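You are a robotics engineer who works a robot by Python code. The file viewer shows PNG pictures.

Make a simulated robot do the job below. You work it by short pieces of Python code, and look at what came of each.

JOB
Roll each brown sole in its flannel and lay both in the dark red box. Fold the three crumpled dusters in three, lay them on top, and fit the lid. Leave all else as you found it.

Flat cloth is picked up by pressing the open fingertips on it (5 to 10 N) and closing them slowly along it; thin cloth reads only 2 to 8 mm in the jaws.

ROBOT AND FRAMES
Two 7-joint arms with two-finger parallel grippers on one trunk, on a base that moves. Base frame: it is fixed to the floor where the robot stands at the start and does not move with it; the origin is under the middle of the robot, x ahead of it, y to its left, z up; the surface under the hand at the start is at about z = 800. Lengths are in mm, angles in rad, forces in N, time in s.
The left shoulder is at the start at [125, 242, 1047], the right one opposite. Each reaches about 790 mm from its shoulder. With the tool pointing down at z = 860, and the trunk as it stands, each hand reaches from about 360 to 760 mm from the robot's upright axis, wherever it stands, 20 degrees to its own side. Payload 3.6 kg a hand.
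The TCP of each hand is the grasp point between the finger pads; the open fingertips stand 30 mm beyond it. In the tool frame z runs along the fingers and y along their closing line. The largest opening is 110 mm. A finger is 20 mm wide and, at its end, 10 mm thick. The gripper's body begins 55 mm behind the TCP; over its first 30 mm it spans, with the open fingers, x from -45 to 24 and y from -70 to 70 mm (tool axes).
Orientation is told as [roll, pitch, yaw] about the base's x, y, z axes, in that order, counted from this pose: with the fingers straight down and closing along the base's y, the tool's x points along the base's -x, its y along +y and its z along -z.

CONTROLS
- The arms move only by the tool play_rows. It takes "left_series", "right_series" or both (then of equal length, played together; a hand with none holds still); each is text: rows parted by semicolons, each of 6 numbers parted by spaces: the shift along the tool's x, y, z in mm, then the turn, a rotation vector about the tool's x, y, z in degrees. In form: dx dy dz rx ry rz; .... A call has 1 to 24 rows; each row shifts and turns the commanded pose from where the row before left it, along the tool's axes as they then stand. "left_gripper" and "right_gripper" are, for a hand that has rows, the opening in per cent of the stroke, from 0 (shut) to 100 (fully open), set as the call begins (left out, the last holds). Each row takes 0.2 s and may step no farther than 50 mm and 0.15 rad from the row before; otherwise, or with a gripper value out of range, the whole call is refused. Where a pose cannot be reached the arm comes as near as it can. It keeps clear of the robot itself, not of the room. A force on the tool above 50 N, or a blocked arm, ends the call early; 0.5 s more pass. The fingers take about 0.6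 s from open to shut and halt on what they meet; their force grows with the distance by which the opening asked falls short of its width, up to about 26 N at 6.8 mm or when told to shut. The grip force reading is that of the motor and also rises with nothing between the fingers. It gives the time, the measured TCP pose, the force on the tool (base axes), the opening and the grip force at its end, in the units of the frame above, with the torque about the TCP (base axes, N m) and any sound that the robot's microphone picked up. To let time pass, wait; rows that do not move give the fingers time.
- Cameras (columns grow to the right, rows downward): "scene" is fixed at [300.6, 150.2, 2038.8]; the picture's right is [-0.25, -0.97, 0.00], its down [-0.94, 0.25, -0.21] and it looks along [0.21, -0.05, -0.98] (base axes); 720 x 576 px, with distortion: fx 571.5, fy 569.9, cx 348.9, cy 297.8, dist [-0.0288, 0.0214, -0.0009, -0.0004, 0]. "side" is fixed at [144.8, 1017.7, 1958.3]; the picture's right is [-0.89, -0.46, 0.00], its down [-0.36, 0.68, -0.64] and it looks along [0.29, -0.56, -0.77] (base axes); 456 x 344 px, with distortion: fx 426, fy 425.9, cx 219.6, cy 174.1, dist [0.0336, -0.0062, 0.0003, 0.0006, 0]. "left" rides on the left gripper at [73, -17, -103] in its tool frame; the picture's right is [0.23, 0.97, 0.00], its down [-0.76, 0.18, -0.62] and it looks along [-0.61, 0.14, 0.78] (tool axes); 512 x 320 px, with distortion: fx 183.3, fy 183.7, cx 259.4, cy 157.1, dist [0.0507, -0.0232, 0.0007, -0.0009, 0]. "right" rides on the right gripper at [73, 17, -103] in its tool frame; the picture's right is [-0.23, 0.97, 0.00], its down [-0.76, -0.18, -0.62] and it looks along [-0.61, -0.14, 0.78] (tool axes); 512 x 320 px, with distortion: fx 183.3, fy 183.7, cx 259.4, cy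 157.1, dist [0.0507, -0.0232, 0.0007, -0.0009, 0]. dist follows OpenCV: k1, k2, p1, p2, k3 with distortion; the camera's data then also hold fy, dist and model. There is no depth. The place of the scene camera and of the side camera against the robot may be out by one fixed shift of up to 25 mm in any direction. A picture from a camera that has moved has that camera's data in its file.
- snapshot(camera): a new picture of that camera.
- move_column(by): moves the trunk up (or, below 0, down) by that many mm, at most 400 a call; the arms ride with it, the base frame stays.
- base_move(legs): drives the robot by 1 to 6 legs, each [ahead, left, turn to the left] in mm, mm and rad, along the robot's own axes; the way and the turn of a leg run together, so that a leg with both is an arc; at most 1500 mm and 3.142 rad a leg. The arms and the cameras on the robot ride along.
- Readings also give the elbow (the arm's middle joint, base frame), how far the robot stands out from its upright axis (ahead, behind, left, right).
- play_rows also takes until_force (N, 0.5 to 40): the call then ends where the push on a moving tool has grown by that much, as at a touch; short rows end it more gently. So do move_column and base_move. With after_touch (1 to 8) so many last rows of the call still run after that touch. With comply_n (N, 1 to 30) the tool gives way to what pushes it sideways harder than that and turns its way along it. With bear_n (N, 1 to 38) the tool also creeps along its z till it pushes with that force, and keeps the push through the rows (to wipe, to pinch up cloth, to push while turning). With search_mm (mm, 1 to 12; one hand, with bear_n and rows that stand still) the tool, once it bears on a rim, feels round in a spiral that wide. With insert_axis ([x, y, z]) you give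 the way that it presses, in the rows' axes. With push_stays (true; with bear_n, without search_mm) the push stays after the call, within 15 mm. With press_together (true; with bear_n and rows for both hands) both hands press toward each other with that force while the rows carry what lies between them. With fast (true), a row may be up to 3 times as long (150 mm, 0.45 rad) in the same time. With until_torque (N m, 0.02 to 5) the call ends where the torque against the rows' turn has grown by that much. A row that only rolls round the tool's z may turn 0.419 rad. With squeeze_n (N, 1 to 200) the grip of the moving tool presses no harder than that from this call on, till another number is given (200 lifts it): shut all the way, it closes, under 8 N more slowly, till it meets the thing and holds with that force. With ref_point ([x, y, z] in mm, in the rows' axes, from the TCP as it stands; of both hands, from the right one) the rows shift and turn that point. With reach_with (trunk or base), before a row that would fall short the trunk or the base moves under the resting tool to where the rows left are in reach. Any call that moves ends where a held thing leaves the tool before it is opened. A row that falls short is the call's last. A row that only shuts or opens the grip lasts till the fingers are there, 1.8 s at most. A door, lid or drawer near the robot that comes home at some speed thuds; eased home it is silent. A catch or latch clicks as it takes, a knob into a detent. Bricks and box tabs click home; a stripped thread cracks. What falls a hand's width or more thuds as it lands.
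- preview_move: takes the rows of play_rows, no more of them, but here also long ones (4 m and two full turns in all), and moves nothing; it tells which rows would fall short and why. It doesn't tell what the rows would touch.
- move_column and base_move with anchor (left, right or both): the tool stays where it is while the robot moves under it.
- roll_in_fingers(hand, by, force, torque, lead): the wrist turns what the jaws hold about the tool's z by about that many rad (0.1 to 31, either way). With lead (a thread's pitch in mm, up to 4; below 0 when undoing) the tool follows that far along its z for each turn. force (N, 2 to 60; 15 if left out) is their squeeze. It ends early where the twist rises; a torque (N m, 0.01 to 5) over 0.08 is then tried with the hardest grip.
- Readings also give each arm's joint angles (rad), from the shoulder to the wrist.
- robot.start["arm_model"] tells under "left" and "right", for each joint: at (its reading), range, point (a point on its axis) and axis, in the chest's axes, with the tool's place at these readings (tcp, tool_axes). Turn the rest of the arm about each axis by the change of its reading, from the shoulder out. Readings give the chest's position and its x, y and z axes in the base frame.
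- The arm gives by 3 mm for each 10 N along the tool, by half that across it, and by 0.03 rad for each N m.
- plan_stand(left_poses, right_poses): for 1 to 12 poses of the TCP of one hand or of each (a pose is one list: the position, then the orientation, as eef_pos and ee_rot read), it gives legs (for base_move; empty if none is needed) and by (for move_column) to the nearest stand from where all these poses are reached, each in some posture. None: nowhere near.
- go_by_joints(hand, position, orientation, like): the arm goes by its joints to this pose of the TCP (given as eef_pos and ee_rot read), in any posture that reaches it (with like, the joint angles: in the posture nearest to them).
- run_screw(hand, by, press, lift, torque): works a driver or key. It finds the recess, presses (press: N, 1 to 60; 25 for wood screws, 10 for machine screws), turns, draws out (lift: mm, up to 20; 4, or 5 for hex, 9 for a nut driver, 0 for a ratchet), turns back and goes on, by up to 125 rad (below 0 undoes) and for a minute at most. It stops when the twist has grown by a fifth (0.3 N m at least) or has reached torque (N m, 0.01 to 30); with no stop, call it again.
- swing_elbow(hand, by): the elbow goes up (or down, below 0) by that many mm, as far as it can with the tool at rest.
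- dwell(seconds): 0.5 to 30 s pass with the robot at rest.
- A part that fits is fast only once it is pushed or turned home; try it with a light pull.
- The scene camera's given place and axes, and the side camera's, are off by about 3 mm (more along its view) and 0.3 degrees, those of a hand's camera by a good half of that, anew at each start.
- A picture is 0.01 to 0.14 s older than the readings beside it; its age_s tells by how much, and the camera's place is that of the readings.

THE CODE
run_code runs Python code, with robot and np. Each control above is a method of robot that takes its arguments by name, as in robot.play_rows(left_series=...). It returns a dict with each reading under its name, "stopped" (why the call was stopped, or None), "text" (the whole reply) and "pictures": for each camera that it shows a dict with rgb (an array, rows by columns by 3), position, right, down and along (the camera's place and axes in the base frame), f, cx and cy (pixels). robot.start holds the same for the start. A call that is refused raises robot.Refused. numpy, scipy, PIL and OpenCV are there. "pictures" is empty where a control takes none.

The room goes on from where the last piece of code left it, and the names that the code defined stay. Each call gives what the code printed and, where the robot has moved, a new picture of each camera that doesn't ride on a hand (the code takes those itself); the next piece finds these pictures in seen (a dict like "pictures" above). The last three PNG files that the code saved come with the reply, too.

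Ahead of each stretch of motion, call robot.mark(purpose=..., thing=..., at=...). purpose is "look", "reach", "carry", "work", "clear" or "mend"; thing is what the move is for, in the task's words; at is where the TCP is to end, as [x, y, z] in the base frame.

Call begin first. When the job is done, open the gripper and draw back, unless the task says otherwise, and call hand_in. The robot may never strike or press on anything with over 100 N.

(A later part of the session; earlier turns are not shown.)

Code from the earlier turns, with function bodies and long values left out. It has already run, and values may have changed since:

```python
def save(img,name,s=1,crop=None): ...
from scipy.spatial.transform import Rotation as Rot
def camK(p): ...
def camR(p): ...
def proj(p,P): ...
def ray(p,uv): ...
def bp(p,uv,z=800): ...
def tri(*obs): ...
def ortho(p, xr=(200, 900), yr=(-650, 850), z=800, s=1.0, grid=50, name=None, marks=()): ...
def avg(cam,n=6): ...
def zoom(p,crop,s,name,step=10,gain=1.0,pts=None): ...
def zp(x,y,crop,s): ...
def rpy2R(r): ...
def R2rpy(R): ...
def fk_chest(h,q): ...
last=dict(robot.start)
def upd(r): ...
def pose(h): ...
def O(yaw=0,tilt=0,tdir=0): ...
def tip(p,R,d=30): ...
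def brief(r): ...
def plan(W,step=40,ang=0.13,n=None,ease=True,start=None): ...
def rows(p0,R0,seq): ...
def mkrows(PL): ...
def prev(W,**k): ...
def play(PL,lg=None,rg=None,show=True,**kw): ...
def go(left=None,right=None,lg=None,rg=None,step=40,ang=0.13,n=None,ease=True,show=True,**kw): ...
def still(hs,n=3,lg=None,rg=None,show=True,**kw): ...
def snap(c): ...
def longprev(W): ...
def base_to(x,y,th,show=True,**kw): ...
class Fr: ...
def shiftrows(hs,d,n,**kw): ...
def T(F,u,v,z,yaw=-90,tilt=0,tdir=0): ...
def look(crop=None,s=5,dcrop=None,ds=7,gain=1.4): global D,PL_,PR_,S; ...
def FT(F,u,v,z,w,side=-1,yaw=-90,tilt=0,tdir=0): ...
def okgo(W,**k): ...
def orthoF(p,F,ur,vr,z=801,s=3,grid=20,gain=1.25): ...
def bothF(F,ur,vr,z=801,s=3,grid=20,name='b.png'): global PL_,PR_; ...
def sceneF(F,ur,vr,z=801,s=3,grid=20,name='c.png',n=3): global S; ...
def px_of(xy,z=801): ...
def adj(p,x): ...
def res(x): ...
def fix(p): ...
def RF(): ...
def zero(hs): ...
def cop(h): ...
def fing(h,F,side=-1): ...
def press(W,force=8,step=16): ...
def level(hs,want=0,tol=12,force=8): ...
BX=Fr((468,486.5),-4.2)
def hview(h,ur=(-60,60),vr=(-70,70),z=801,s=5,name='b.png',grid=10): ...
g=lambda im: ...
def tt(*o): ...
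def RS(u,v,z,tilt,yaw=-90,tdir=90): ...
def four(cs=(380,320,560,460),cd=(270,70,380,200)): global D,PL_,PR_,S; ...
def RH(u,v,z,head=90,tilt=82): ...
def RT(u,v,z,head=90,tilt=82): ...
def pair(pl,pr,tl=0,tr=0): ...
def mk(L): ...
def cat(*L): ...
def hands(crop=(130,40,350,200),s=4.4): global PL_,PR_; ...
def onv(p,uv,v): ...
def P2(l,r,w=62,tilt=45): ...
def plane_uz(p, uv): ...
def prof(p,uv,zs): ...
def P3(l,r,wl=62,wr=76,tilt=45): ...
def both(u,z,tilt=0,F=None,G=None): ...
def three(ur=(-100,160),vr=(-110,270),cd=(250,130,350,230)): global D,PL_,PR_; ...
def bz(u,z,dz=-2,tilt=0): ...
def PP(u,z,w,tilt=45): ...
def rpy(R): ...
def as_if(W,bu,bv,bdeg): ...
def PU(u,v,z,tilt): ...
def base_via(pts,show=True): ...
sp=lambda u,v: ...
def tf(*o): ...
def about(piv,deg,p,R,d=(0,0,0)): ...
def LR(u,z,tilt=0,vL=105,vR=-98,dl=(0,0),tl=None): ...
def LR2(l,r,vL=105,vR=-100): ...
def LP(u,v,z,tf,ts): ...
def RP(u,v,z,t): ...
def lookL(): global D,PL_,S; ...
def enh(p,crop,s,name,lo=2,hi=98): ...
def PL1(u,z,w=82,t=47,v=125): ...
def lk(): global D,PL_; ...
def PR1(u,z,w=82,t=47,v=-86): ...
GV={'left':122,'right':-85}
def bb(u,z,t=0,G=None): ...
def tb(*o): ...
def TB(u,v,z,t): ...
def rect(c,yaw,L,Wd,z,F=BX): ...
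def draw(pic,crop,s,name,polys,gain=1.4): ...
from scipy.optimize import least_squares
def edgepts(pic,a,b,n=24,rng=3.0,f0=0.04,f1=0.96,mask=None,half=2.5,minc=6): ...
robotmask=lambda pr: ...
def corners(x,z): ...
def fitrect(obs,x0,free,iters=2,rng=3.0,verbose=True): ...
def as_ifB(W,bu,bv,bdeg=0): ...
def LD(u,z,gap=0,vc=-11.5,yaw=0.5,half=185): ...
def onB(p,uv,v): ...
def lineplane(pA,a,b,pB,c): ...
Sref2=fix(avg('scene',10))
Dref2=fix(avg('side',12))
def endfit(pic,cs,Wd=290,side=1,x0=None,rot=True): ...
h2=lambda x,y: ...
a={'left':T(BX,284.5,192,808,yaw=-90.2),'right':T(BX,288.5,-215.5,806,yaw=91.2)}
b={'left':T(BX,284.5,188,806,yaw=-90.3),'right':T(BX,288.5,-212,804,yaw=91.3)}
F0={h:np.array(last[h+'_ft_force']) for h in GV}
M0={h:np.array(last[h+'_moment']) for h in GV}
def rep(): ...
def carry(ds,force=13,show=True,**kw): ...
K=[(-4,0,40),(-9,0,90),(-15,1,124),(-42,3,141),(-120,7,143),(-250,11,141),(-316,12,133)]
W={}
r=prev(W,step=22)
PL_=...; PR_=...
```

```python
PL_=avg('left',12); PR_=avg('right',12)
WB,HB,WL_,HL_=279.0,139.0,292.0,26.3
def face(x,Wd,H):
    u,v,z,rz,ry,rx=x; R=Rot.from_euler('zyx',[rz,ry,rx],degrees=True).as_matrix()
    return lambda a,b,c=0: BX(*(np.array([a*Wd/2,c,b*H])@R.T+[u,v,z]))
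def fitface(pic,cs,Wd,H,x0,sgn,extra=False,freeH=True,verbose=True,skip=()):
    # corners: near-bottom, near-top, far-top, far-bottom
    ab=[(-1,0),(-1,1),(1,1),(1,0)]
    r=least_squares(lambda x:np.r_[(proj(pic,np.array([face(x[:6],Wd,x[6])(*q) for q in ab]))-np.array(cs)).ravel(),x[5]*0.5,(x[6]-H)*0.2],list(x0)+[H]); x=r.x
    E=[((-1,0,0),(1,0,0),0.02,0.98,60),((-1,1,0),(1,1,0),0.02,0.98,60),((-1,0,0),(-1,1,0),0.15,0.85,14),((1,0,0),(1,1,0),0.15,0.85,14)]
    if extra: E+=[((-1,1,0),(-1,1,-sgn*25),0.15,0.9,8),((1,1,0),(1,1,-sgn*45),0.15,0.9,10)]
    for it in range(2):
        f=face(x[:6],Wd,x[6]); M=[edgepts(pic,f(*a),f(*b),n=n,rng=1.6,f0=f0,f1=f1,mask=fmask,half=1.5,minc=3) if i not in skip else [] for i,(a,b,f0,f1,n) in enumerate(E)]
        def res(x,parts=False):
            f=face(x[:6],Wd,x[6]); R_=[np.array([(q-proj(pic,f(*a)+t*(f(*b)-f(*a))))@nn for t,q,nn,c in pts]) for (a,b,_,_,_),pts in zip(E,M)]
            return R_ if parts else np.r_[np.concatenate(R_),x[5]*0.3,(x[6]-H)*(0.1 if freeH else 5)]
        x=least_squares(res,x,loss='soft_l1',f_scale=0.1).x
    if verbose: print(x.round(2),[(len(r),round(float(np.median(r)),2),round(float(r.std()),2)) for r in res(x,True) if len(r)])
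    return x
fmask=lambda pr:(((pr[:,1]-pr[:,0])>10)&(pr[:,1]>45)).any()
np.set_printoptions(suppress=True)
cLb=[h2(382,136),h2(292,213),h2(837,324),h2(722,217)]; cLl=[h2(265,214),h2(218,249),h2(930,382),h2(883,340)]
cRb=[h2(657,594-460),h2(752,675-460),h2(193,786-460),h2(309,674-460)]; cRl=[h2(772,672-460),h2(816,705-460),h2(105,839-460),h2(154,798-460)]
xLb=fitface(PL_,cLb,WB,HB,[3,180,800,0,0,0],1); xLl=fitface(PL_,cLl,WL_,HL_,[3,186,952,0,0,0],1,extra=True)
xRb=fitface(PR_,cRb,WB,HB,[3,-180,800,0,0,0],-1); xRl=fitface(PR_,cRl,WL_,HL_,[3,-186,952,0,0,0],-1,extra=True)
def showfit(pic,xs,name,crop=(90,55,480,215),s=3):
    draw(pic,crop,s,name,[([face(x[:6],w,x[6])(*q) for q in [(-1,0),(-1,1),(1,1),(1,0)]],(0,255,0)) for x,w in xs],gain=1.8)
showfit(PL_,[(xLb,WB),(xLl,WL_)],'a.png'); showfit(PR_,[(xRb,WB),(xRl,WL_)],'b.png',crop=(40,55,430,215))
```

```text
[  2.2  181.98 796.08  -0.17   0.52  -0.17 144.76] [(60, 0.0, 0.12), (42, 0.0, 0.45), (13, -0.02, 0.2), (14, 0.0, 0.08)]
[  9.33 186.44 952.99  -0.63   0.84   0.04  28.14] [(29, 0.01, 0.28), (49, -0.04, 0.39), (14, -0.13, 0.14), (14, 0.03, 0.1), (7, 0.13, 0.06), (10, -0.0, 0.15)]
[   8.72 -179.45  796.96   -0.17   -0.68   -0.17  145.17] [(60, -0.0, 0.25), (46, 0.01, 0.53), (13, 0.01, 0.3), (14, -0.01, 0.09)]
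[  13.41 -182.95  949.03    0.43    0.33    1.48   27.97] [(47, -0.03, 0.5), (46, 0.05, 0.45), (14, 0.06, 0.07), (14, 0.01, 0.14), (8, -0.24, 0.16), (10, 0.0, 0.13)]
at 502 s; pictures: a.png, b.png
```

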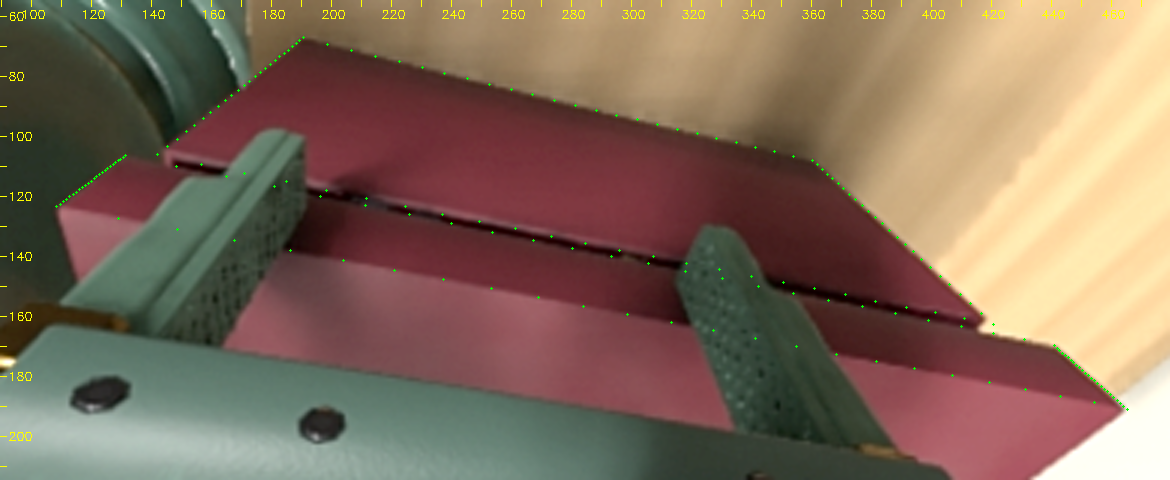

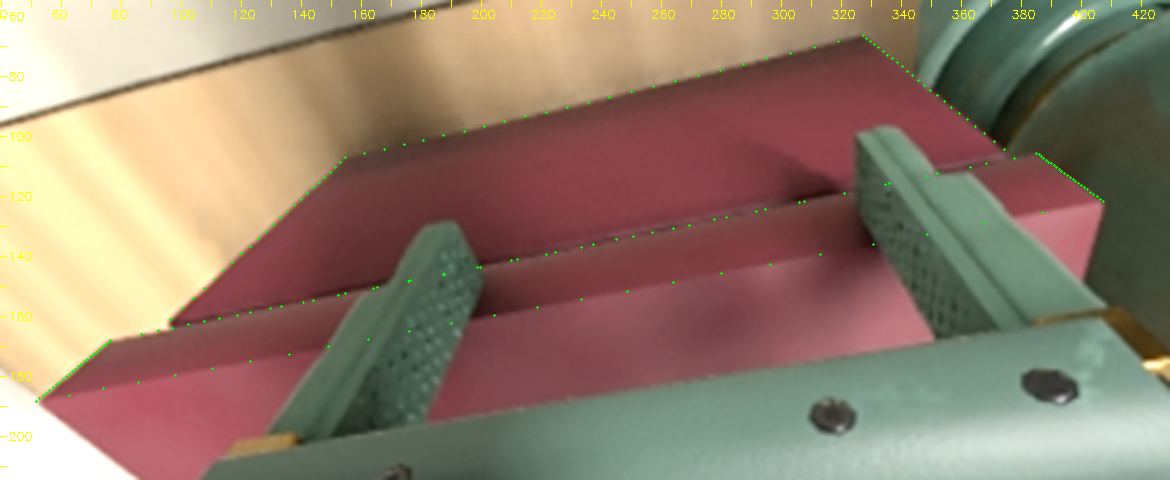

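```python
def camadj(pic,c):
    q=dict(pic); Rm=Rot.from_rotvec(np.radians(c[3:6])).as_matrix()
    q['position']=np.array(pic['position'])+c[:3]
    for k in('right','down','along'): q[k]=Rm@np.array(pic[k])
    return q
def boxpt(x,a,b,c):   # a along u, b along v, c 0..1 height
    return BX(3+a*x[1]/2,b*x[0]/2,800+c*x[2])
def lidpt(x,a,b,c):
    u,v,z,rz,ry,rx=x[6:12]; R=Rot.from_euler('zyx',[rz,ry,rx],degrees=True).as_matrix()
    return BX(*(np.array([a*x[4]/2,b*x[3]/2,c*x[5]])@R.T+[3+u,v,z]))
def handedges(s,gapvis):
    E=[('b',(-1,s,0),(1,s,0),.03,.97,30),('b',(-1,s,0),(-1,s,1),.1,.85,16),('b',(1,s,0),(1,s,1),.1,.85,16),
       ('l',(-1,s,1),(1,s,1),.02,.98,36),('l',(-1,s,0),(-1,s,1),.15,.85,12),('l',(1,s,0),(1,s,1),.15,.85,12),
       ('l',(-1,s,0),(1,s,0),.012,.035,4),('l',(-1,s,0),(1,s,0),.94,.985,7),('l',(-1,s,1),(-1,s*0.88,1),.15,.9,6),('l',(1,s,1),(1,s*0.75,1),.1,.9,10)]
    return E
def joint(OBS,x0,cams,iters=3,verbose=True,rng0=2.5):
    names=list(cams); x=np.r_[x0,np.concatenate([cams[n] for n in names])]
    pri={'L':[4,4,4,.8,.8,.8],'R':[4,4,4,.8,.8,.8],'S':[3,3,4,.3,.3,.3],'D':[3,3,4,.3,.3,.3]}
    def seg(x,e): f=boxpt if e[0]=='b' else lidpt; return f(x,*e[1]),f(x,*e[2])
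    cam=lambda x,n:x[12+6*names.index(n):18+6*names.index(n)]
    for it in range(iters):
        M=[]
        for n,pic,E in OBS:
            pc=camadj(pic,cam(x,n))
            for e in E:
                a,b=seg(x,e); pts=edgepts(pc,a,b,n=e[5],rng=rng0 if it==0 else 1.5,f0=e[3],f1=e[4],mask=fmask,half=1.5,minc=4)
                if pts: M.append((n,pic,e,np.array([p[0] for p in pts]),np.array([p[1] for p in pts]),np.array([p[2] for p in pts])))
        def res(x,parts=False):
            R_=[]
            for n,pic,e,f,q,nn in M:
                a,b=seg(x,e); R_.append(((q-proj(camadj(pic,cam(x,n)),a+f[:,None]*(b-a)))*nn).sum(1))
            if parts: return R_
            return np.concatenate([r*min(1,(8/len(r))**.5) for r in R_]+[0.15*cam(x,n)/pri[n[0]] for n in names])
        r=least_squares(res,x,loss='soft_l1',f_scale=0.2); x=r.x
    if verbose:
        sd=np.sqrt(np.diag(np.linalg.inv(r.jac.T@r.jac)))*0.25
        print('box L W H',x[:3].round(1),'lid L W H',x[3:6].round(1)); print('lid du dv zbot rz ry rx',x[6:12].round(2),'sd',sd[6:12].round(2))
        for n in names: print(n,cam(x,n).round(2))
        print([(m[0],m[2][0],len(rr),round(float(np.median(rr)),2)) for m,rr in zip(M,res(x,True)) if abs(np.median(rr))>0.2])
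    return x[:12],{n:cam(x,n) for n in names}
S=fix(avg('scene',12)); D=fix(avg('side',12))
SB=[('b',(1,-1,1),(1,1,1),.03,.2,6),('b',(-1,1,1),(1,1,1),.05,.95,24),('b',(-1,-1,0),(1,-1,0),.05,.95,24),('b',(1,-1,0),(1,-1,1),.1,.9,8),('b',(-1,-1,1),(-1,1,1),.75,.97,8)]
SL=[('l',(1,-1,1),(1,1,1),.03,.97,30),('l',(-1,1,1),(1,1,1),.62,.97,10),('l',(-1,1,1),(1,1,1),.02,.1,3),('l',(-1,-1,1),(-1,1,1),.03,.7,20),('l',(-1,-1,1),(1,-1,1),.02,.25,6),('l',(-1,-1,1),(1,-1,1),.8,.97,6)]
DB=[('b',(-1,-1,1),(1,-1,1),.4,.95,16),('b',(-1,1,0),(1,1,0),.05,.8,20),('b',(-1,1,0),(-1,1,1),.1,.9,8)]
DL=[('l',(1,-1,1),(1,1,1),.05,.95,24),('l',(-1,-1,1),(1,-1,1),.6,.97,12)]
OBS=[('L',PL_,handedges(1,True)),('R',PR_,handedges(-1,False)),('S',Sref2,SB[1:4]),('S',S,SL[:4]),('D',Dref2,DB[:2]),('D',D,DL)]
x0=[359,279,139,372,292,27,6,0.5,951,0,0.6,0.3]
cams0={'L':np.array([1,-2,3,0,-0.5,0.]),'R':np.array([-4,0,3,0,0.6,0.]),'S':np.zeros(6),'D':np.zeros(6)}
xj,cj=joint(OBS[:2],x0,{k:cams0[k] for k in 'LR'},rng0=4)
xj2,cj2=joint(OBS,xj,{**cj,'S':np.zeros(6),'D':np.zeros(6)},rng0=3)
def showj(pic,c,x,crop,s,name):
    Q=[(1,1),(1,-1),(-1,-1),(-1,1)]
    draw(camadj(pic,c),crop,s,name,[([f(x,a,b,k) for a,b in Q],col) for f,k,col in ((boxpt,0,(0,128,255)),(boxpt,1,(255,255,0)),(lidpt,0,(0,255,255)),(lidpt,1,(0,255,0)))],gain=1.7)
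showj(PL_,cj2['L'],xj2,(90,55,480,215),3,'a.png'); showj(PR_,cj2['R'],xj2,(40,55,430,215),3,'b.png'); showj(S,cj2['S'],xj2,(20,260,290,490),4,'c.png')
```

```text
box L W H [372.2 273.8 -89.2] lid L W H [468.8 114.4  11.1]
lid du dv zbot rz ry rx [ -35.05    3.78 1034.15    0.57    0.71   -0.39] sd [15.7   0.82 37.47  0.08  0.3   0.13]
L [-6.03  3.54 -4.28 -0.34 -1.16  0.43]
R [-3.7   3.6   1.9  -1.73  0.39  0.06]
[('L', 'l', 1, -0.31), ('L', 'l', 5, 0.47), ('R', 'l', 3, -0.27)]
box L W H [ 419.2  256.6 -242.5] lid L W H [520.6  98.5   9.4]
lid du dv zbot rz ry rx [ -33.6    -5.87 1031.39    0.07   -0.45    2.95] sd [4.69 1.51 5.56 0.13 0.38 0.49]
L [ 0.61 11.93 -0.79  2.5  -1.45  0.44]
R [ -3.55 -30.52 -25.46   1.71  -0.5   -0.14]
S [ 0.88  1.26 -0.46 -1.36  0.68 -0.1 ]
D [ 0.69 -0.35  0.7   1.39  0.13 -0.04]
[('R', 'l', 2, -0.43)]
at 502 s; pictures: a.png, b.png, c.png
```

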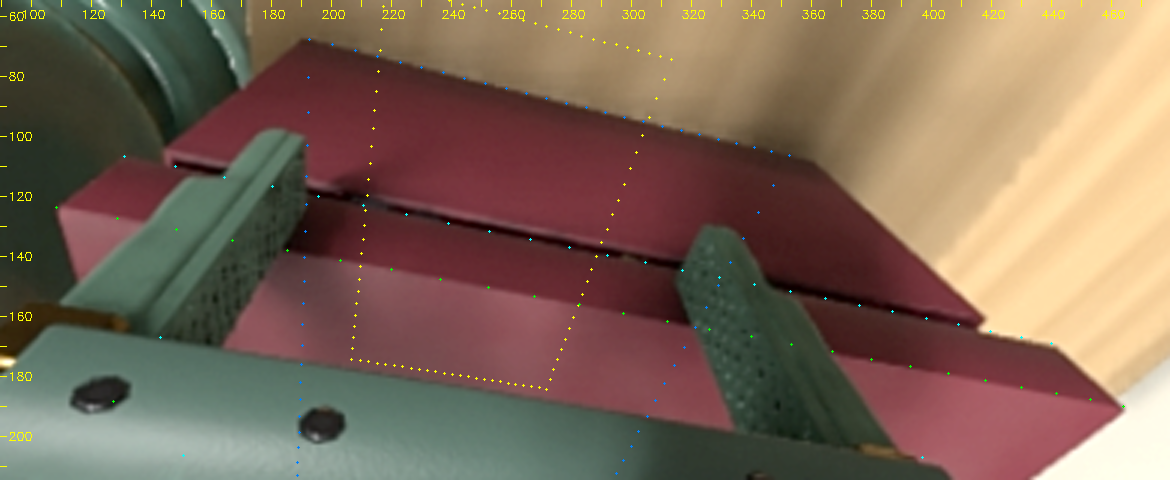

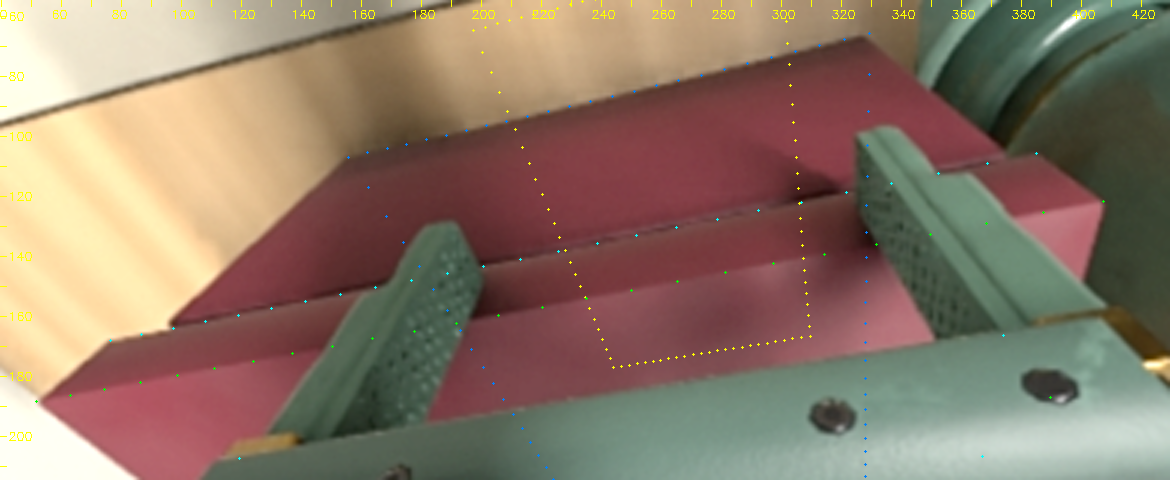

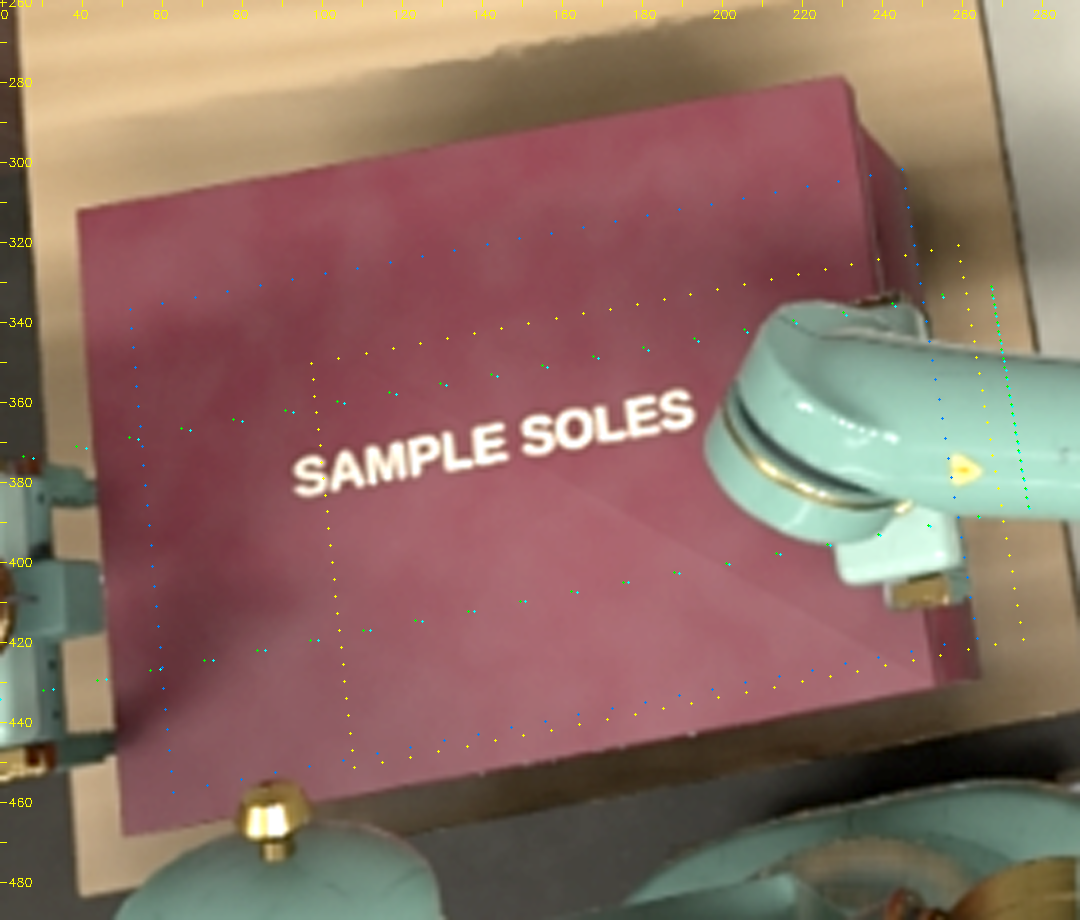

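```python
DIM=np.array([359,279,139,372,292,27.]); DS=np.array([3,3,2,3,3,1.5])
def joint(OBS,x0,cams,iters=3,verbose=True,rng0=2.5,CP=None):
    names=list(cams); x=np.r_[x0,np.concatenate([cams[n] for n in names])].astype(float)
    pri={'L':[4,4,4,.8,.8,.8],'R':[4,4,4,.8,.8,.8],'S':[3,3,4,.3,.3,.3],'D':[3,3,4,.3,.3,.3]}
    def seg(x,e): f=boxpt if e[0]=='b' else lidpt; return f(x,*e[1]),f(x,*e[2])
    cam=lambda x,n:x[12+6*names.index(n):18+6*names.index(n)]
    prior=lambda x:[0.15*cam(x,n)/pri[n[0]] for n in names]+[0.15*(x[:6]-DIM)/DS]
    if CP:
        def r0(x):
            return np.concatenate([0.3*(proj(camadj(pic,cam(x,n)),(boxpt if k=='b' else lidpt)(x,*abc))-np.array(uv)) for n,pic,k,abc,uv in CP]+prior(x))
        x=least_squares(r0,x).x
        if verbose: print('corner fit',x[:12].round(2))
    for it in range(iters):
        M=[]
        for n,pic,E in OBS:
            pc=camadj(pic,cam(x,n))
            for e in E:
                a,b=seg(x,e); pts=edgepts(pc,a,b,n=e[5],rng=rng0 if it==0 else 1.5,f0=e[3],f1=e[4],mask=fmask,half=1.5,minc=4)
                if pts: M.append((n,pic,e,np.array([p[0] for p in pts]),np.array([p[1] for p in pts]),np.array([p[2] for p in pts])))
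        def res(x,parts=False):
            R_=[]
            for n,pic,e,f,q,nn in M:
                a,b=seg(x,e); R_.append(((q-proj(camadj(pic,cam(x,n)),a+f[:,None]*(b-a)))*nn).sum(1))
            if parts: return R_
            return np.concatenate([r*min(1,(4/len(r))**.5) for r in R_]+prior(x))
        r=least_squares(res,x,loss='soft_l1',f_scale=0.3); x=r.x
    if verbose:
        sd=np.sqrt(np.diag(np.linalg.inv(r.jac.T@r.jac)))*0.25
        print('box L W H',x[:3].round(1),'lid L W H',x[3:6].round(1)); print('lid du dv zbot rz ry rx',x[6:12].round(2),'sd',sd[6:12].round(2))
        for n in names: print(n,cam(x,n).round(2))
        print([(m[0],m[2][:3],len(rr),round(float(np.median(rr)),2)) for m,rr in zip(M,res(x,True)) if abs(np.median(rr))>0.25])
    return x[:12],{n:cam(x,n) for n in names}
ab=[(-1,0),(-1,1),(1,1),(1,0)]
CP=[('L',PL_,'b',(a,1,c),uv) for (a,c),uv in zip(ab,cLb) if c==0]+[('L',PL_,'l',(a,1,c),uv) for (a,c),uv in zip(ab,cLl)]+[('R',PR_,'b',(a,-1,c),uv) for (a,c),uv in zip(ab,cRb) if c==0]+[('R',PR_,'l',(a,-1,c),uv) for (a,c),uv in zip(ab,cRl)]
CP+=[('L',PL_,'b',(a,1,c),uv) for (a,c),uv in zip(ab,cLb) if c==1]+[('R',PR_,'b',(a,-1,c),uv) for (a,c),uv in zip(ab,cRb) if c==1]
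xj,cj=joint(OBS[:2],x0,{k:np.zeros(6) for k in 'LR'},rng0=2,CP=CP)
xj2,cj2=joint(OBS,xj,{**cj,'S':np.zeros(6),'D':np.zeros(6)},rng0=3)
showj(PL_,cj2['L'],xj2,(90,55,480,215),3,'a.png'); showj(PR_,cj2['R'],xj2,(40,55,430,215),3,'b.png'); showj(S,cj2['S'],xj2,(20,260,290,490),4,'c.png')
```

```text
corner fit [360.23 278.03 139.48 369.84 290.45  27.88   3.48   0.38 952.06   0.08
  -0.41   0.83]
box L W H [362.4 277.6 139. ] lid L W H [369.3 290.   27.6]
lid du dv zbot rz ry rx [  4.02   0.12 953.91  -0.05  -0.06   0.77] sd [1.26 0.26 4.19 0.1  0.19 0.22]
L [-2.6  -2.98  2.35  0.29 -0.51  0.29]
R [-3.05 -1.14  2.59 -0.    0.48  0.06]
[('R', ('l', (-1, -1, 1), (1, -1, 1)), 28, 0.26)]
box L W H [358.6 278.3 139. ] lid L W H [365.4 290.8  27.7]
lid du dv zbot rz ry rx [  4.07   0.15 954.12  -0.07  -0.05   0.82] sd [0.36 0.24 1.47 0.08 0.16 0.18]
L [-2.81 -4.62  3.05  0.28 -0.51  0.28]
R [-3.07  0.53  3.04  0.02  0.49  0.05]
S [ 0.17 -0.02  6.88 -0.04  0.03  0.17]
D [ 0.62 -1.11 -1.65 -0.07 -0.04  0.22]
[('L', ('l', (-1, 1, 1), (1, 1, 1)), 29, -0.26)]
at 502 s; pictures: a.png, b.png, c.png
```

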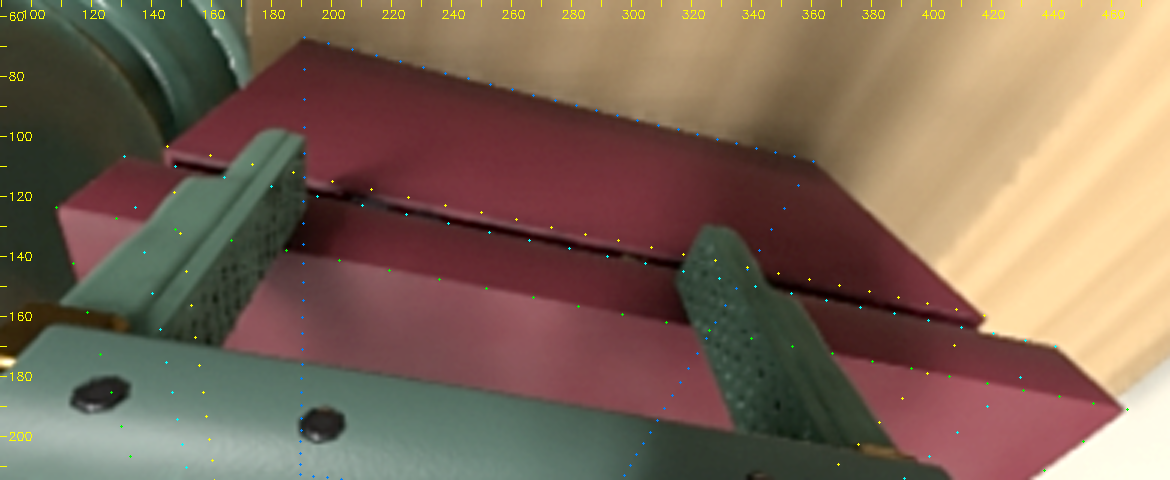

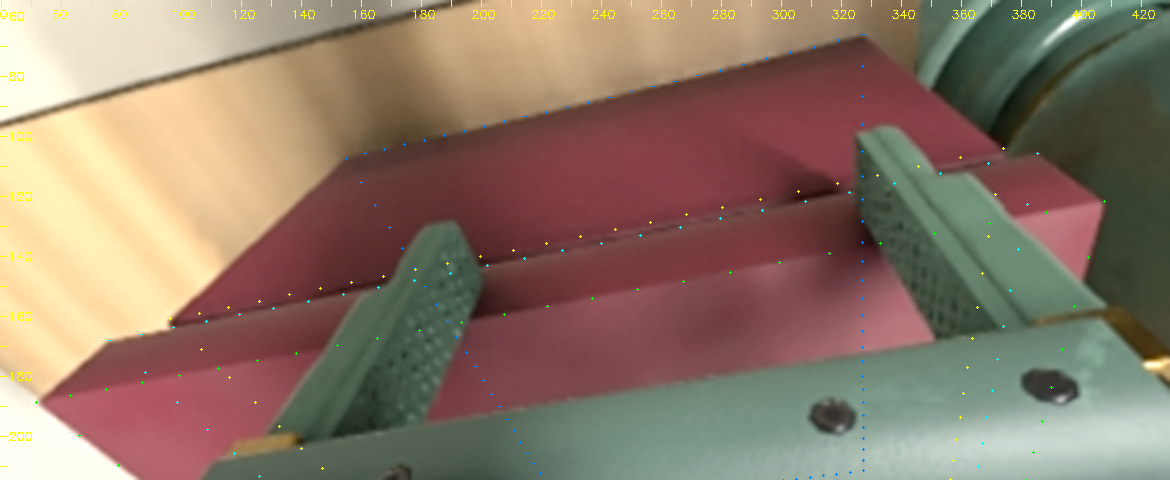

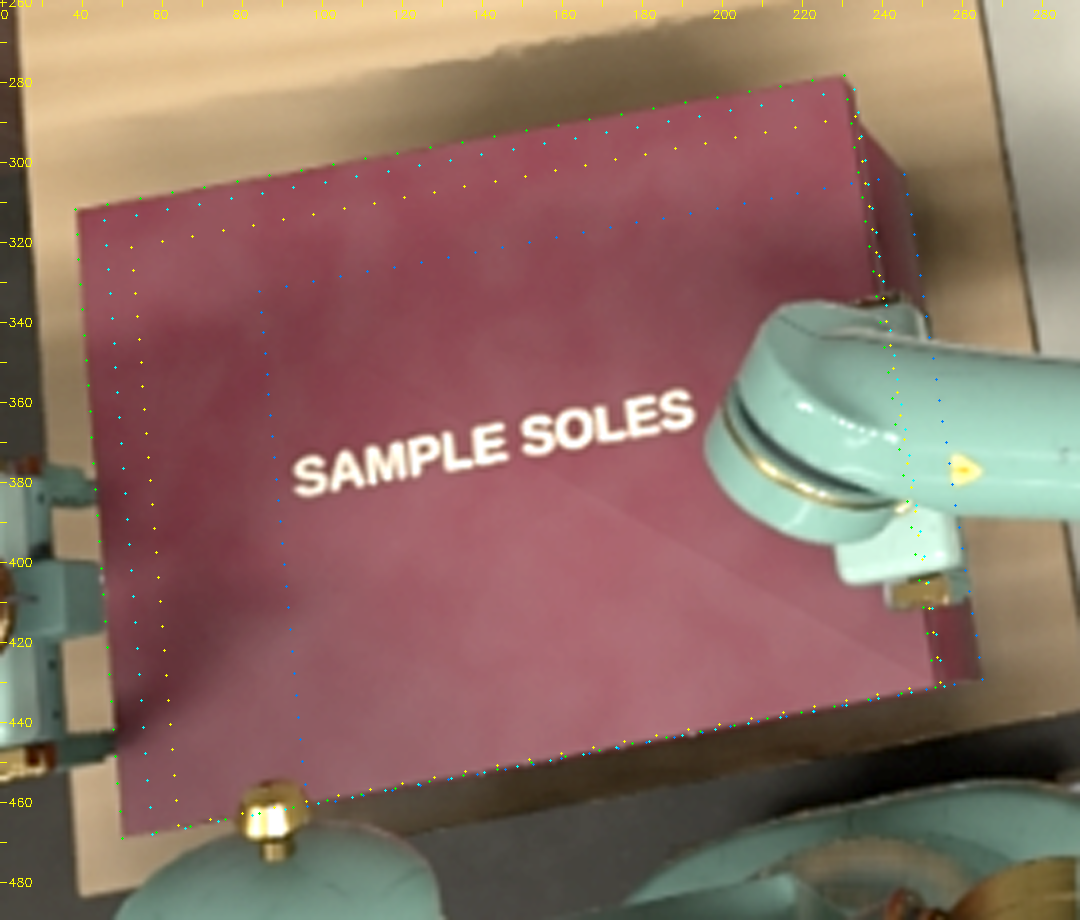

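```python
def carry2(dl,dr,n=3,force=13,extra=0,show=True,**kw):
    PL={}
    for h,d in (('left',dl),('right',dr)):
        p,R=pose(h); dd=BX.u*d[0]+BX.v*d[1]+np.array([0,0,d[2]])
        PL[h]=[(p+dd*min(1,(i+1)/n),R) for i in range(n+extra)]
    r=play(PL,show=False,bear_n=force,press_together=True,ref_point=[-196,0,20],**kw)
    print('t',r['time'],r['stopped'],[l for l in r['text'].split('\n') if 'sound' in l or 'heard' in l or 'micro' in l])
    if show: rep()
    return r
robot.mark(purpose='carry',thing='lid',at=[float(x) for x in BX(-40,196,950)])
carry2((-4.3,-0.1,-10.6),(-3.9,-0.1,-5.4),n=3)
def measure(x,c,dz,du=0,drx=None):
    global PL_,PR_,S,D,OBS
    PL_=avg('left',12); PR_=avg('right',12); S=fix(avg('scene',12)); D=fix(avg('side',12))
    x=x.copy(); x[8]+=dz; x[6]+=du
    if drx is not None: x[11]=drx
    HE=lambda s:[e if not(e[0]=='b' and e[2][2]==1) else (*e[:4],.8,e[5]) for e in handedges(s,True)]
    OBS=[('L',PL_,HE(1)),('R',PR_,HE(-1)),('S',Sref2,SB[1:4]),('S',S,SL[:4]),('D',Dref2,DB[:2]),('D',D,DL)]
    x,c=joint(OBS,x,c,rng0=2.5)
    showj(PL_,c['L'],x,(90,55,480,215),3,'a.png'); showj(PR_,c['R'],x,(40,55,430,215),3,'b.png'); showj(S,c['S'],x,(20,260,290,490),4,'c.png')
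    return x,c
xj3,cj3=measure(xj2,cj2,-8,-4.1,0)
```

```text
t 503.1 None []
left [-40.5 195.1 950.2] F [-0.6 14.2 -0.4] M [0.14 0.11 0.18] yaw -89.88
right [ -36.8 -193.1  951.1] F [  0.4 -14.   -0.5] M [-0.21 -0.08 -0.52] yaw 90.32
box L W H [358.5 278.1 139.4] lid L W H [365.1 290.7  28. ]
lid du dv zbot rz ry rx [ -0.4   -0.11 945.84   0.02   0.03  -0.16] sd [0.36 0.25 1.42 0.08 0.16 0.18]
L [-2.51 -4.52  2.18  0.28 -0.46  0.25]
R [-2.57  1.36  3.92 -0.14  0.63  0.1 ]
S [ 1.01  0.27  7.22 -0.05  0.07  0.17]
D [ 0.28 -0.61 -1.72 -0.11 -0.03  0.26]
[('L', ('l', (-1, 1, 1), (1, 1, 1)), 27, -0.25), ('R', ('l', (-1, -1, 1), (1, -1, 1)), 26, 0.26), ('R', ('l', (-1, -1, 0), (1, -1, 0)), 7, -0.31)]
at 503 s; pictures: scene, side, a.png, b.png, c.png
```

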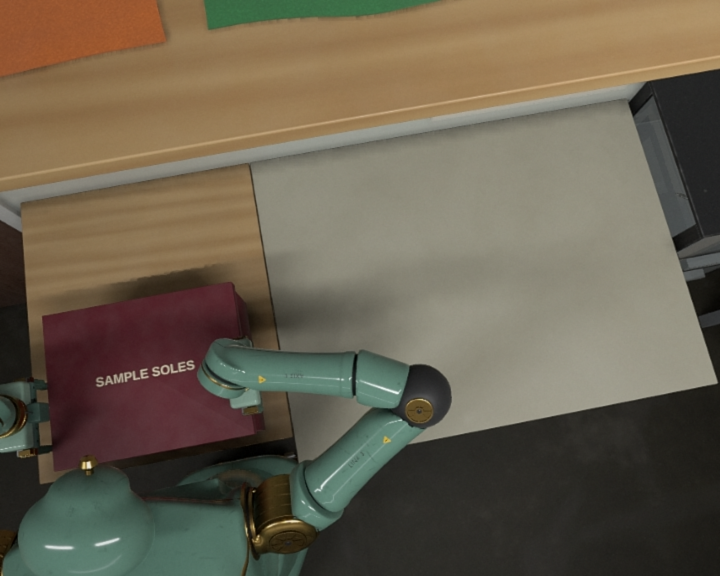

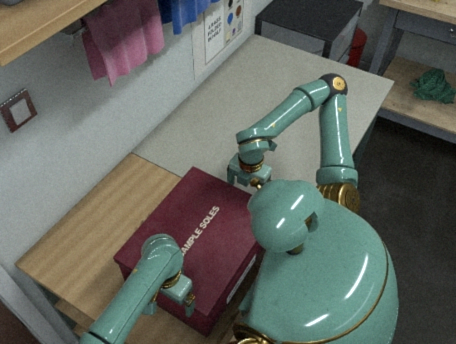

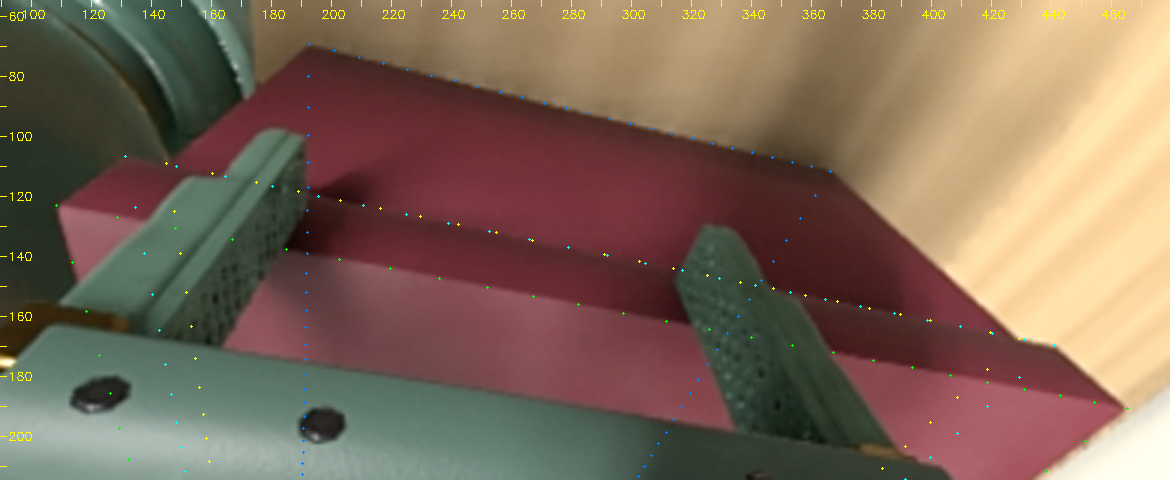

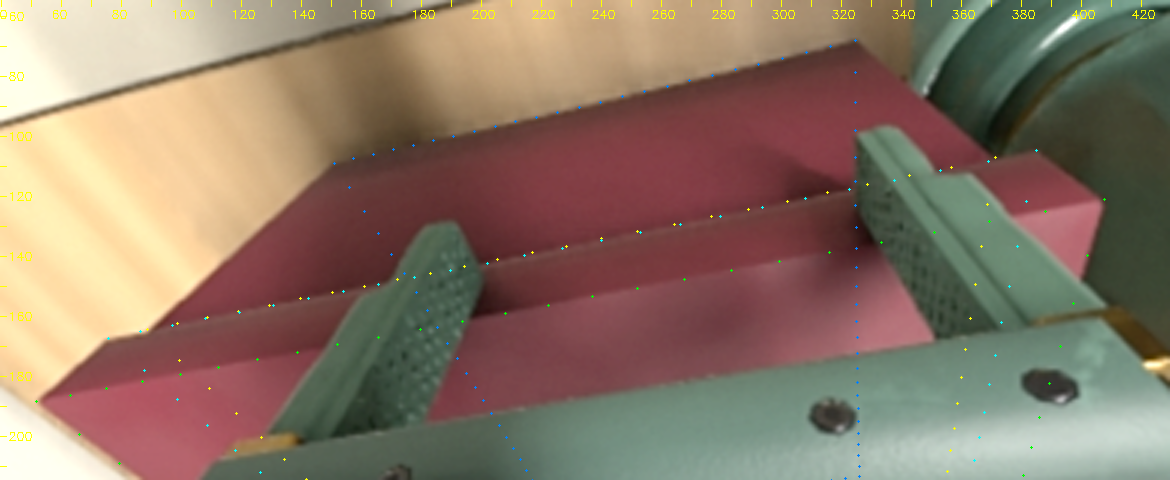

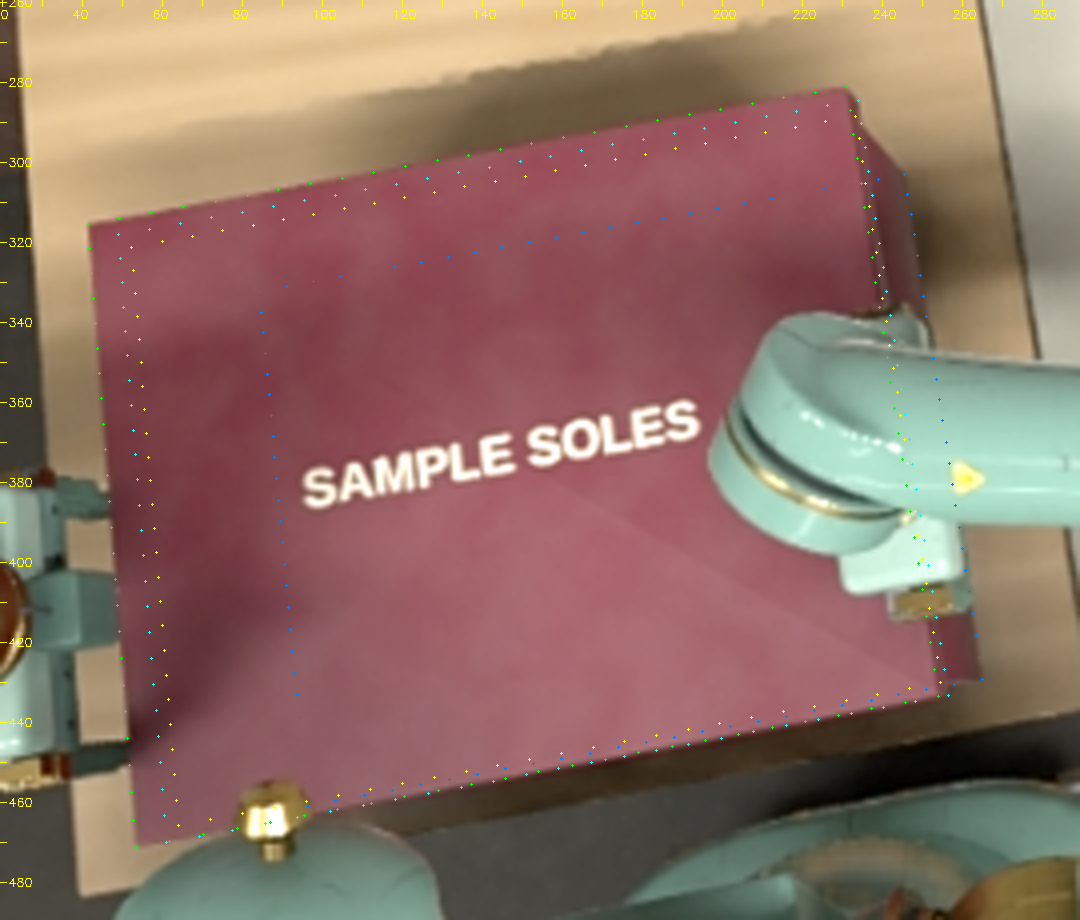

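```python
robot.mark(purpose='carry',thing='lid',at=[float(x) for x in BX(-40,195,950-31+30)])
z0={h:pose(h)[0][2] for h in GV}
r=carry2((0.3,0.1,-36),(0.3,0.1,-36),n=12,until_force=3.5)
print({h:round(z0[h]-pose(h)[0][2],1) for h in GV}); print(r['text'][:400])
PL_=avg('left',4); PR_=avg('right',4); save(np.vstack([g(PL_['rgb'][:230]),g(PR_['rgb'][:230])]),'a.png',2)
```

```text
t 504.4 stopped in row 4 (right hand): the force on the tool changed by as much as was asked; the commanded pose now lies on the row's line, as far along as the tool got []
left [-39.3 196.1 943.1] F [-0.1  6.  -0.5] M [ 0.09  0.04 -0.08] yaw -90.11
right [ -36.5 -194.1  943.9] F [-0.1 -5.9 -0.5] M [-0.11 -0.03 -0.02] yaw 90.09
{'left': np.float64(7.1), 'right': np.float64(7.2)}
time: 504.4
left_eef_pos: [443.5, 684.4, 973.1]
left_ee_rot: [-0.011, 0.016, -1.646]
left_ft_force: [0.4, 5.6, -0.9]
left_moment: [0.14, 0.05, -0.07]
left_width: 103.5
left_grip_force: 0.1
left_joint angles: [2.3, 0.873, -1.56, 2.391, 2.67, -1.976, 0.599]
left_elbow: [425.2, 970.0, 1143.2]
right_eef_pos: [417.4, 295.9, 973.9]
right_ee_rot: [0.0, 0.009, 1.499]
right_ft_force: [-0.5, -4.6, -0.3]
rig
at 504 s; pictures: scene, side, a.png
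```

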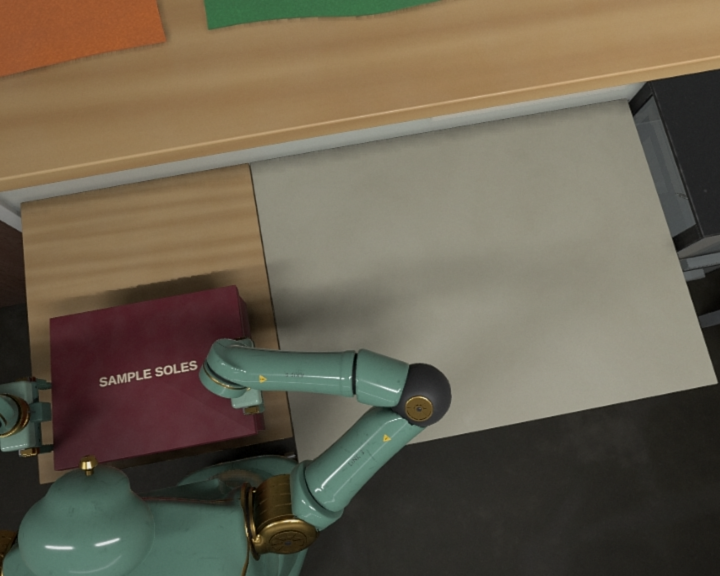

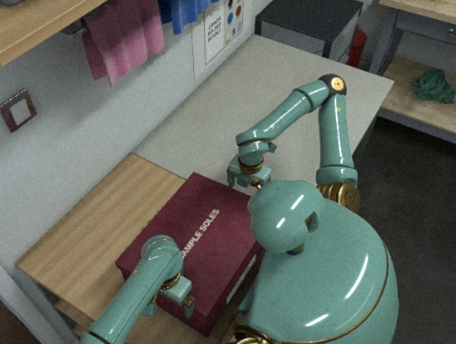

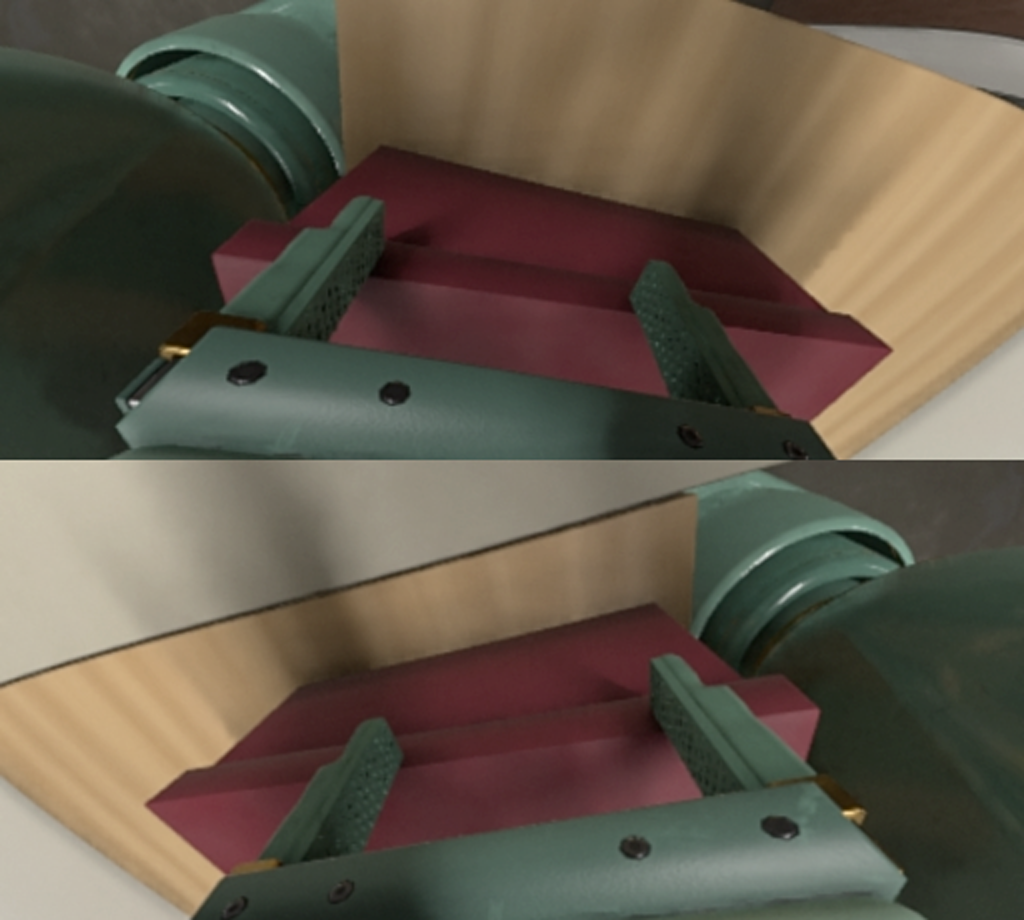

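```python
PL_=avg('left',12); PR_=avg('right',12); S=fix(avg('scene',12)); D=fix(avg('side',12))
cLl=[h2(249,221),h2(212,254),h2(893,350),h2(849,315)]; cRl=[h2(783,674-460),h2(820,711-460),h2(145,804-460),h2(188,770-460)]
cLb=[h2(382,145),None,None,h2(738,229)]; cRb=[h2(654,603-460),None,None,h2(299,687-460)]
CP=[('L',PL_,'b',(a,1,c),uv) for (a,c),uv in zip(ab,cLb) if c==0]+[('L',PL_,'l',(a,1,c),uv) for (a,c),uv in zip(ab,cLl)]+[('R',PR_,'b',(a,-1,c),uv) for (a,c),uv in zip(ab,cRb) if c==0]+[('R',PR_,'l',(a,-1,c),uv) for (a,c),uv in zip(ab,cRl)]
HE=lambda s:[e if not(e[0]=='b' and e[2][2]==1) else (*e[:4],.7,e[5]) for e in handedges(s,True)]
OBS=[('L',PL_,HE(1)),('R',PR_,HE(-1)),('S',Sref2,SB[1:4]),('S',S,SL[:4]),('D',Dref2,DB[:2]),('D',D,DL)]
DIM=np.array([358.5,278.2,139.2,367,290.5,27.8]); DS=np.array([1,1,1,2,1,.5])
xa,ca=joint(OBS[:2],xj3,{k:cj3[k] for k in 'LR'},rng0=2,CP=CP)
xj4,cj4=joint(OBS,xa,{**ca,'S':cj3['S'],'D':cj3['D']},rng0=2.5)
for a in(-1,1):
    for b in(1,-1): print(a,b,BX.inv(lidpt(xj4,a,b,0)),BX.inv(boxpt(xj4,a,b,1)))
showj(PL_,cj4['L'],xj4,(90,55,480,215),3,'a.png'); showj(PR_,cj4['R'],xj4,(40,55,430,215),3,'b.png'); showj(S,cj4['S'],xj4,(20,260,290,490),4,'c.png')
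```

```text
corner fit [358.39 277.96 139.2  367.81 290.87  27.1   -2.06  -1.04 928.69  -0.11
   5.23   0.06]
box L W H [358.6 277.8 139.2] lid L W H [367.4 290.5  27.9]
lid du dv zbot rz ry rx [ -1.79  -0.48 930.05  -0.08   5.21   0.02] sd [0.55 0.27 1.87 0.1  0.21 0.24]
L [-2.12 -4.92  2.6   0.34 -0.38  0.24]
R [-2.6   1.6   3.43 -0.19  0.62  0.  ]
[('R', ('l', (-1, -1, 1), (1, -1, 1)), 26, 0.28)]
box L W H [358.1 278.1 139.3] lid L W H [366.9 290.9  27.9]
lid du dv zbot rz ry rx [ -1.88  -0.49 930.1   -0.08   5.14   0.02] sd [0.31 0.26 0.97 0.08 0.17 0.19]
L [-2.45 -5.07  2.75  0.34 -0.45  0.23]
R [-2.95  1.76  3.57 -0.18  0.55 -0.  ]
S [ 1.63  0.6   6.03 -0.06  0.08  0.19]
D [ 0.77 -1.07 -2.98 -0.12 -0.02  0.28]
[('R', ('l', (-1, -1, 1), (1, -1, 1)), 26, 0.28)]
-1 1 [-143.5  183.1  943.2] [-136.1  179.   939.3]
-1 -1 [-144.  -183.7  943.1] [-136.1 -179.   939.3]
1 1 [146.2 182.7 917.1] [142.1 179.  939.3]
1 -1 [ 145.7 -184.1  917. ] [ 142.1 -179.   939.3]
at 504 s; pictures: a.png, b.png, c.png
```

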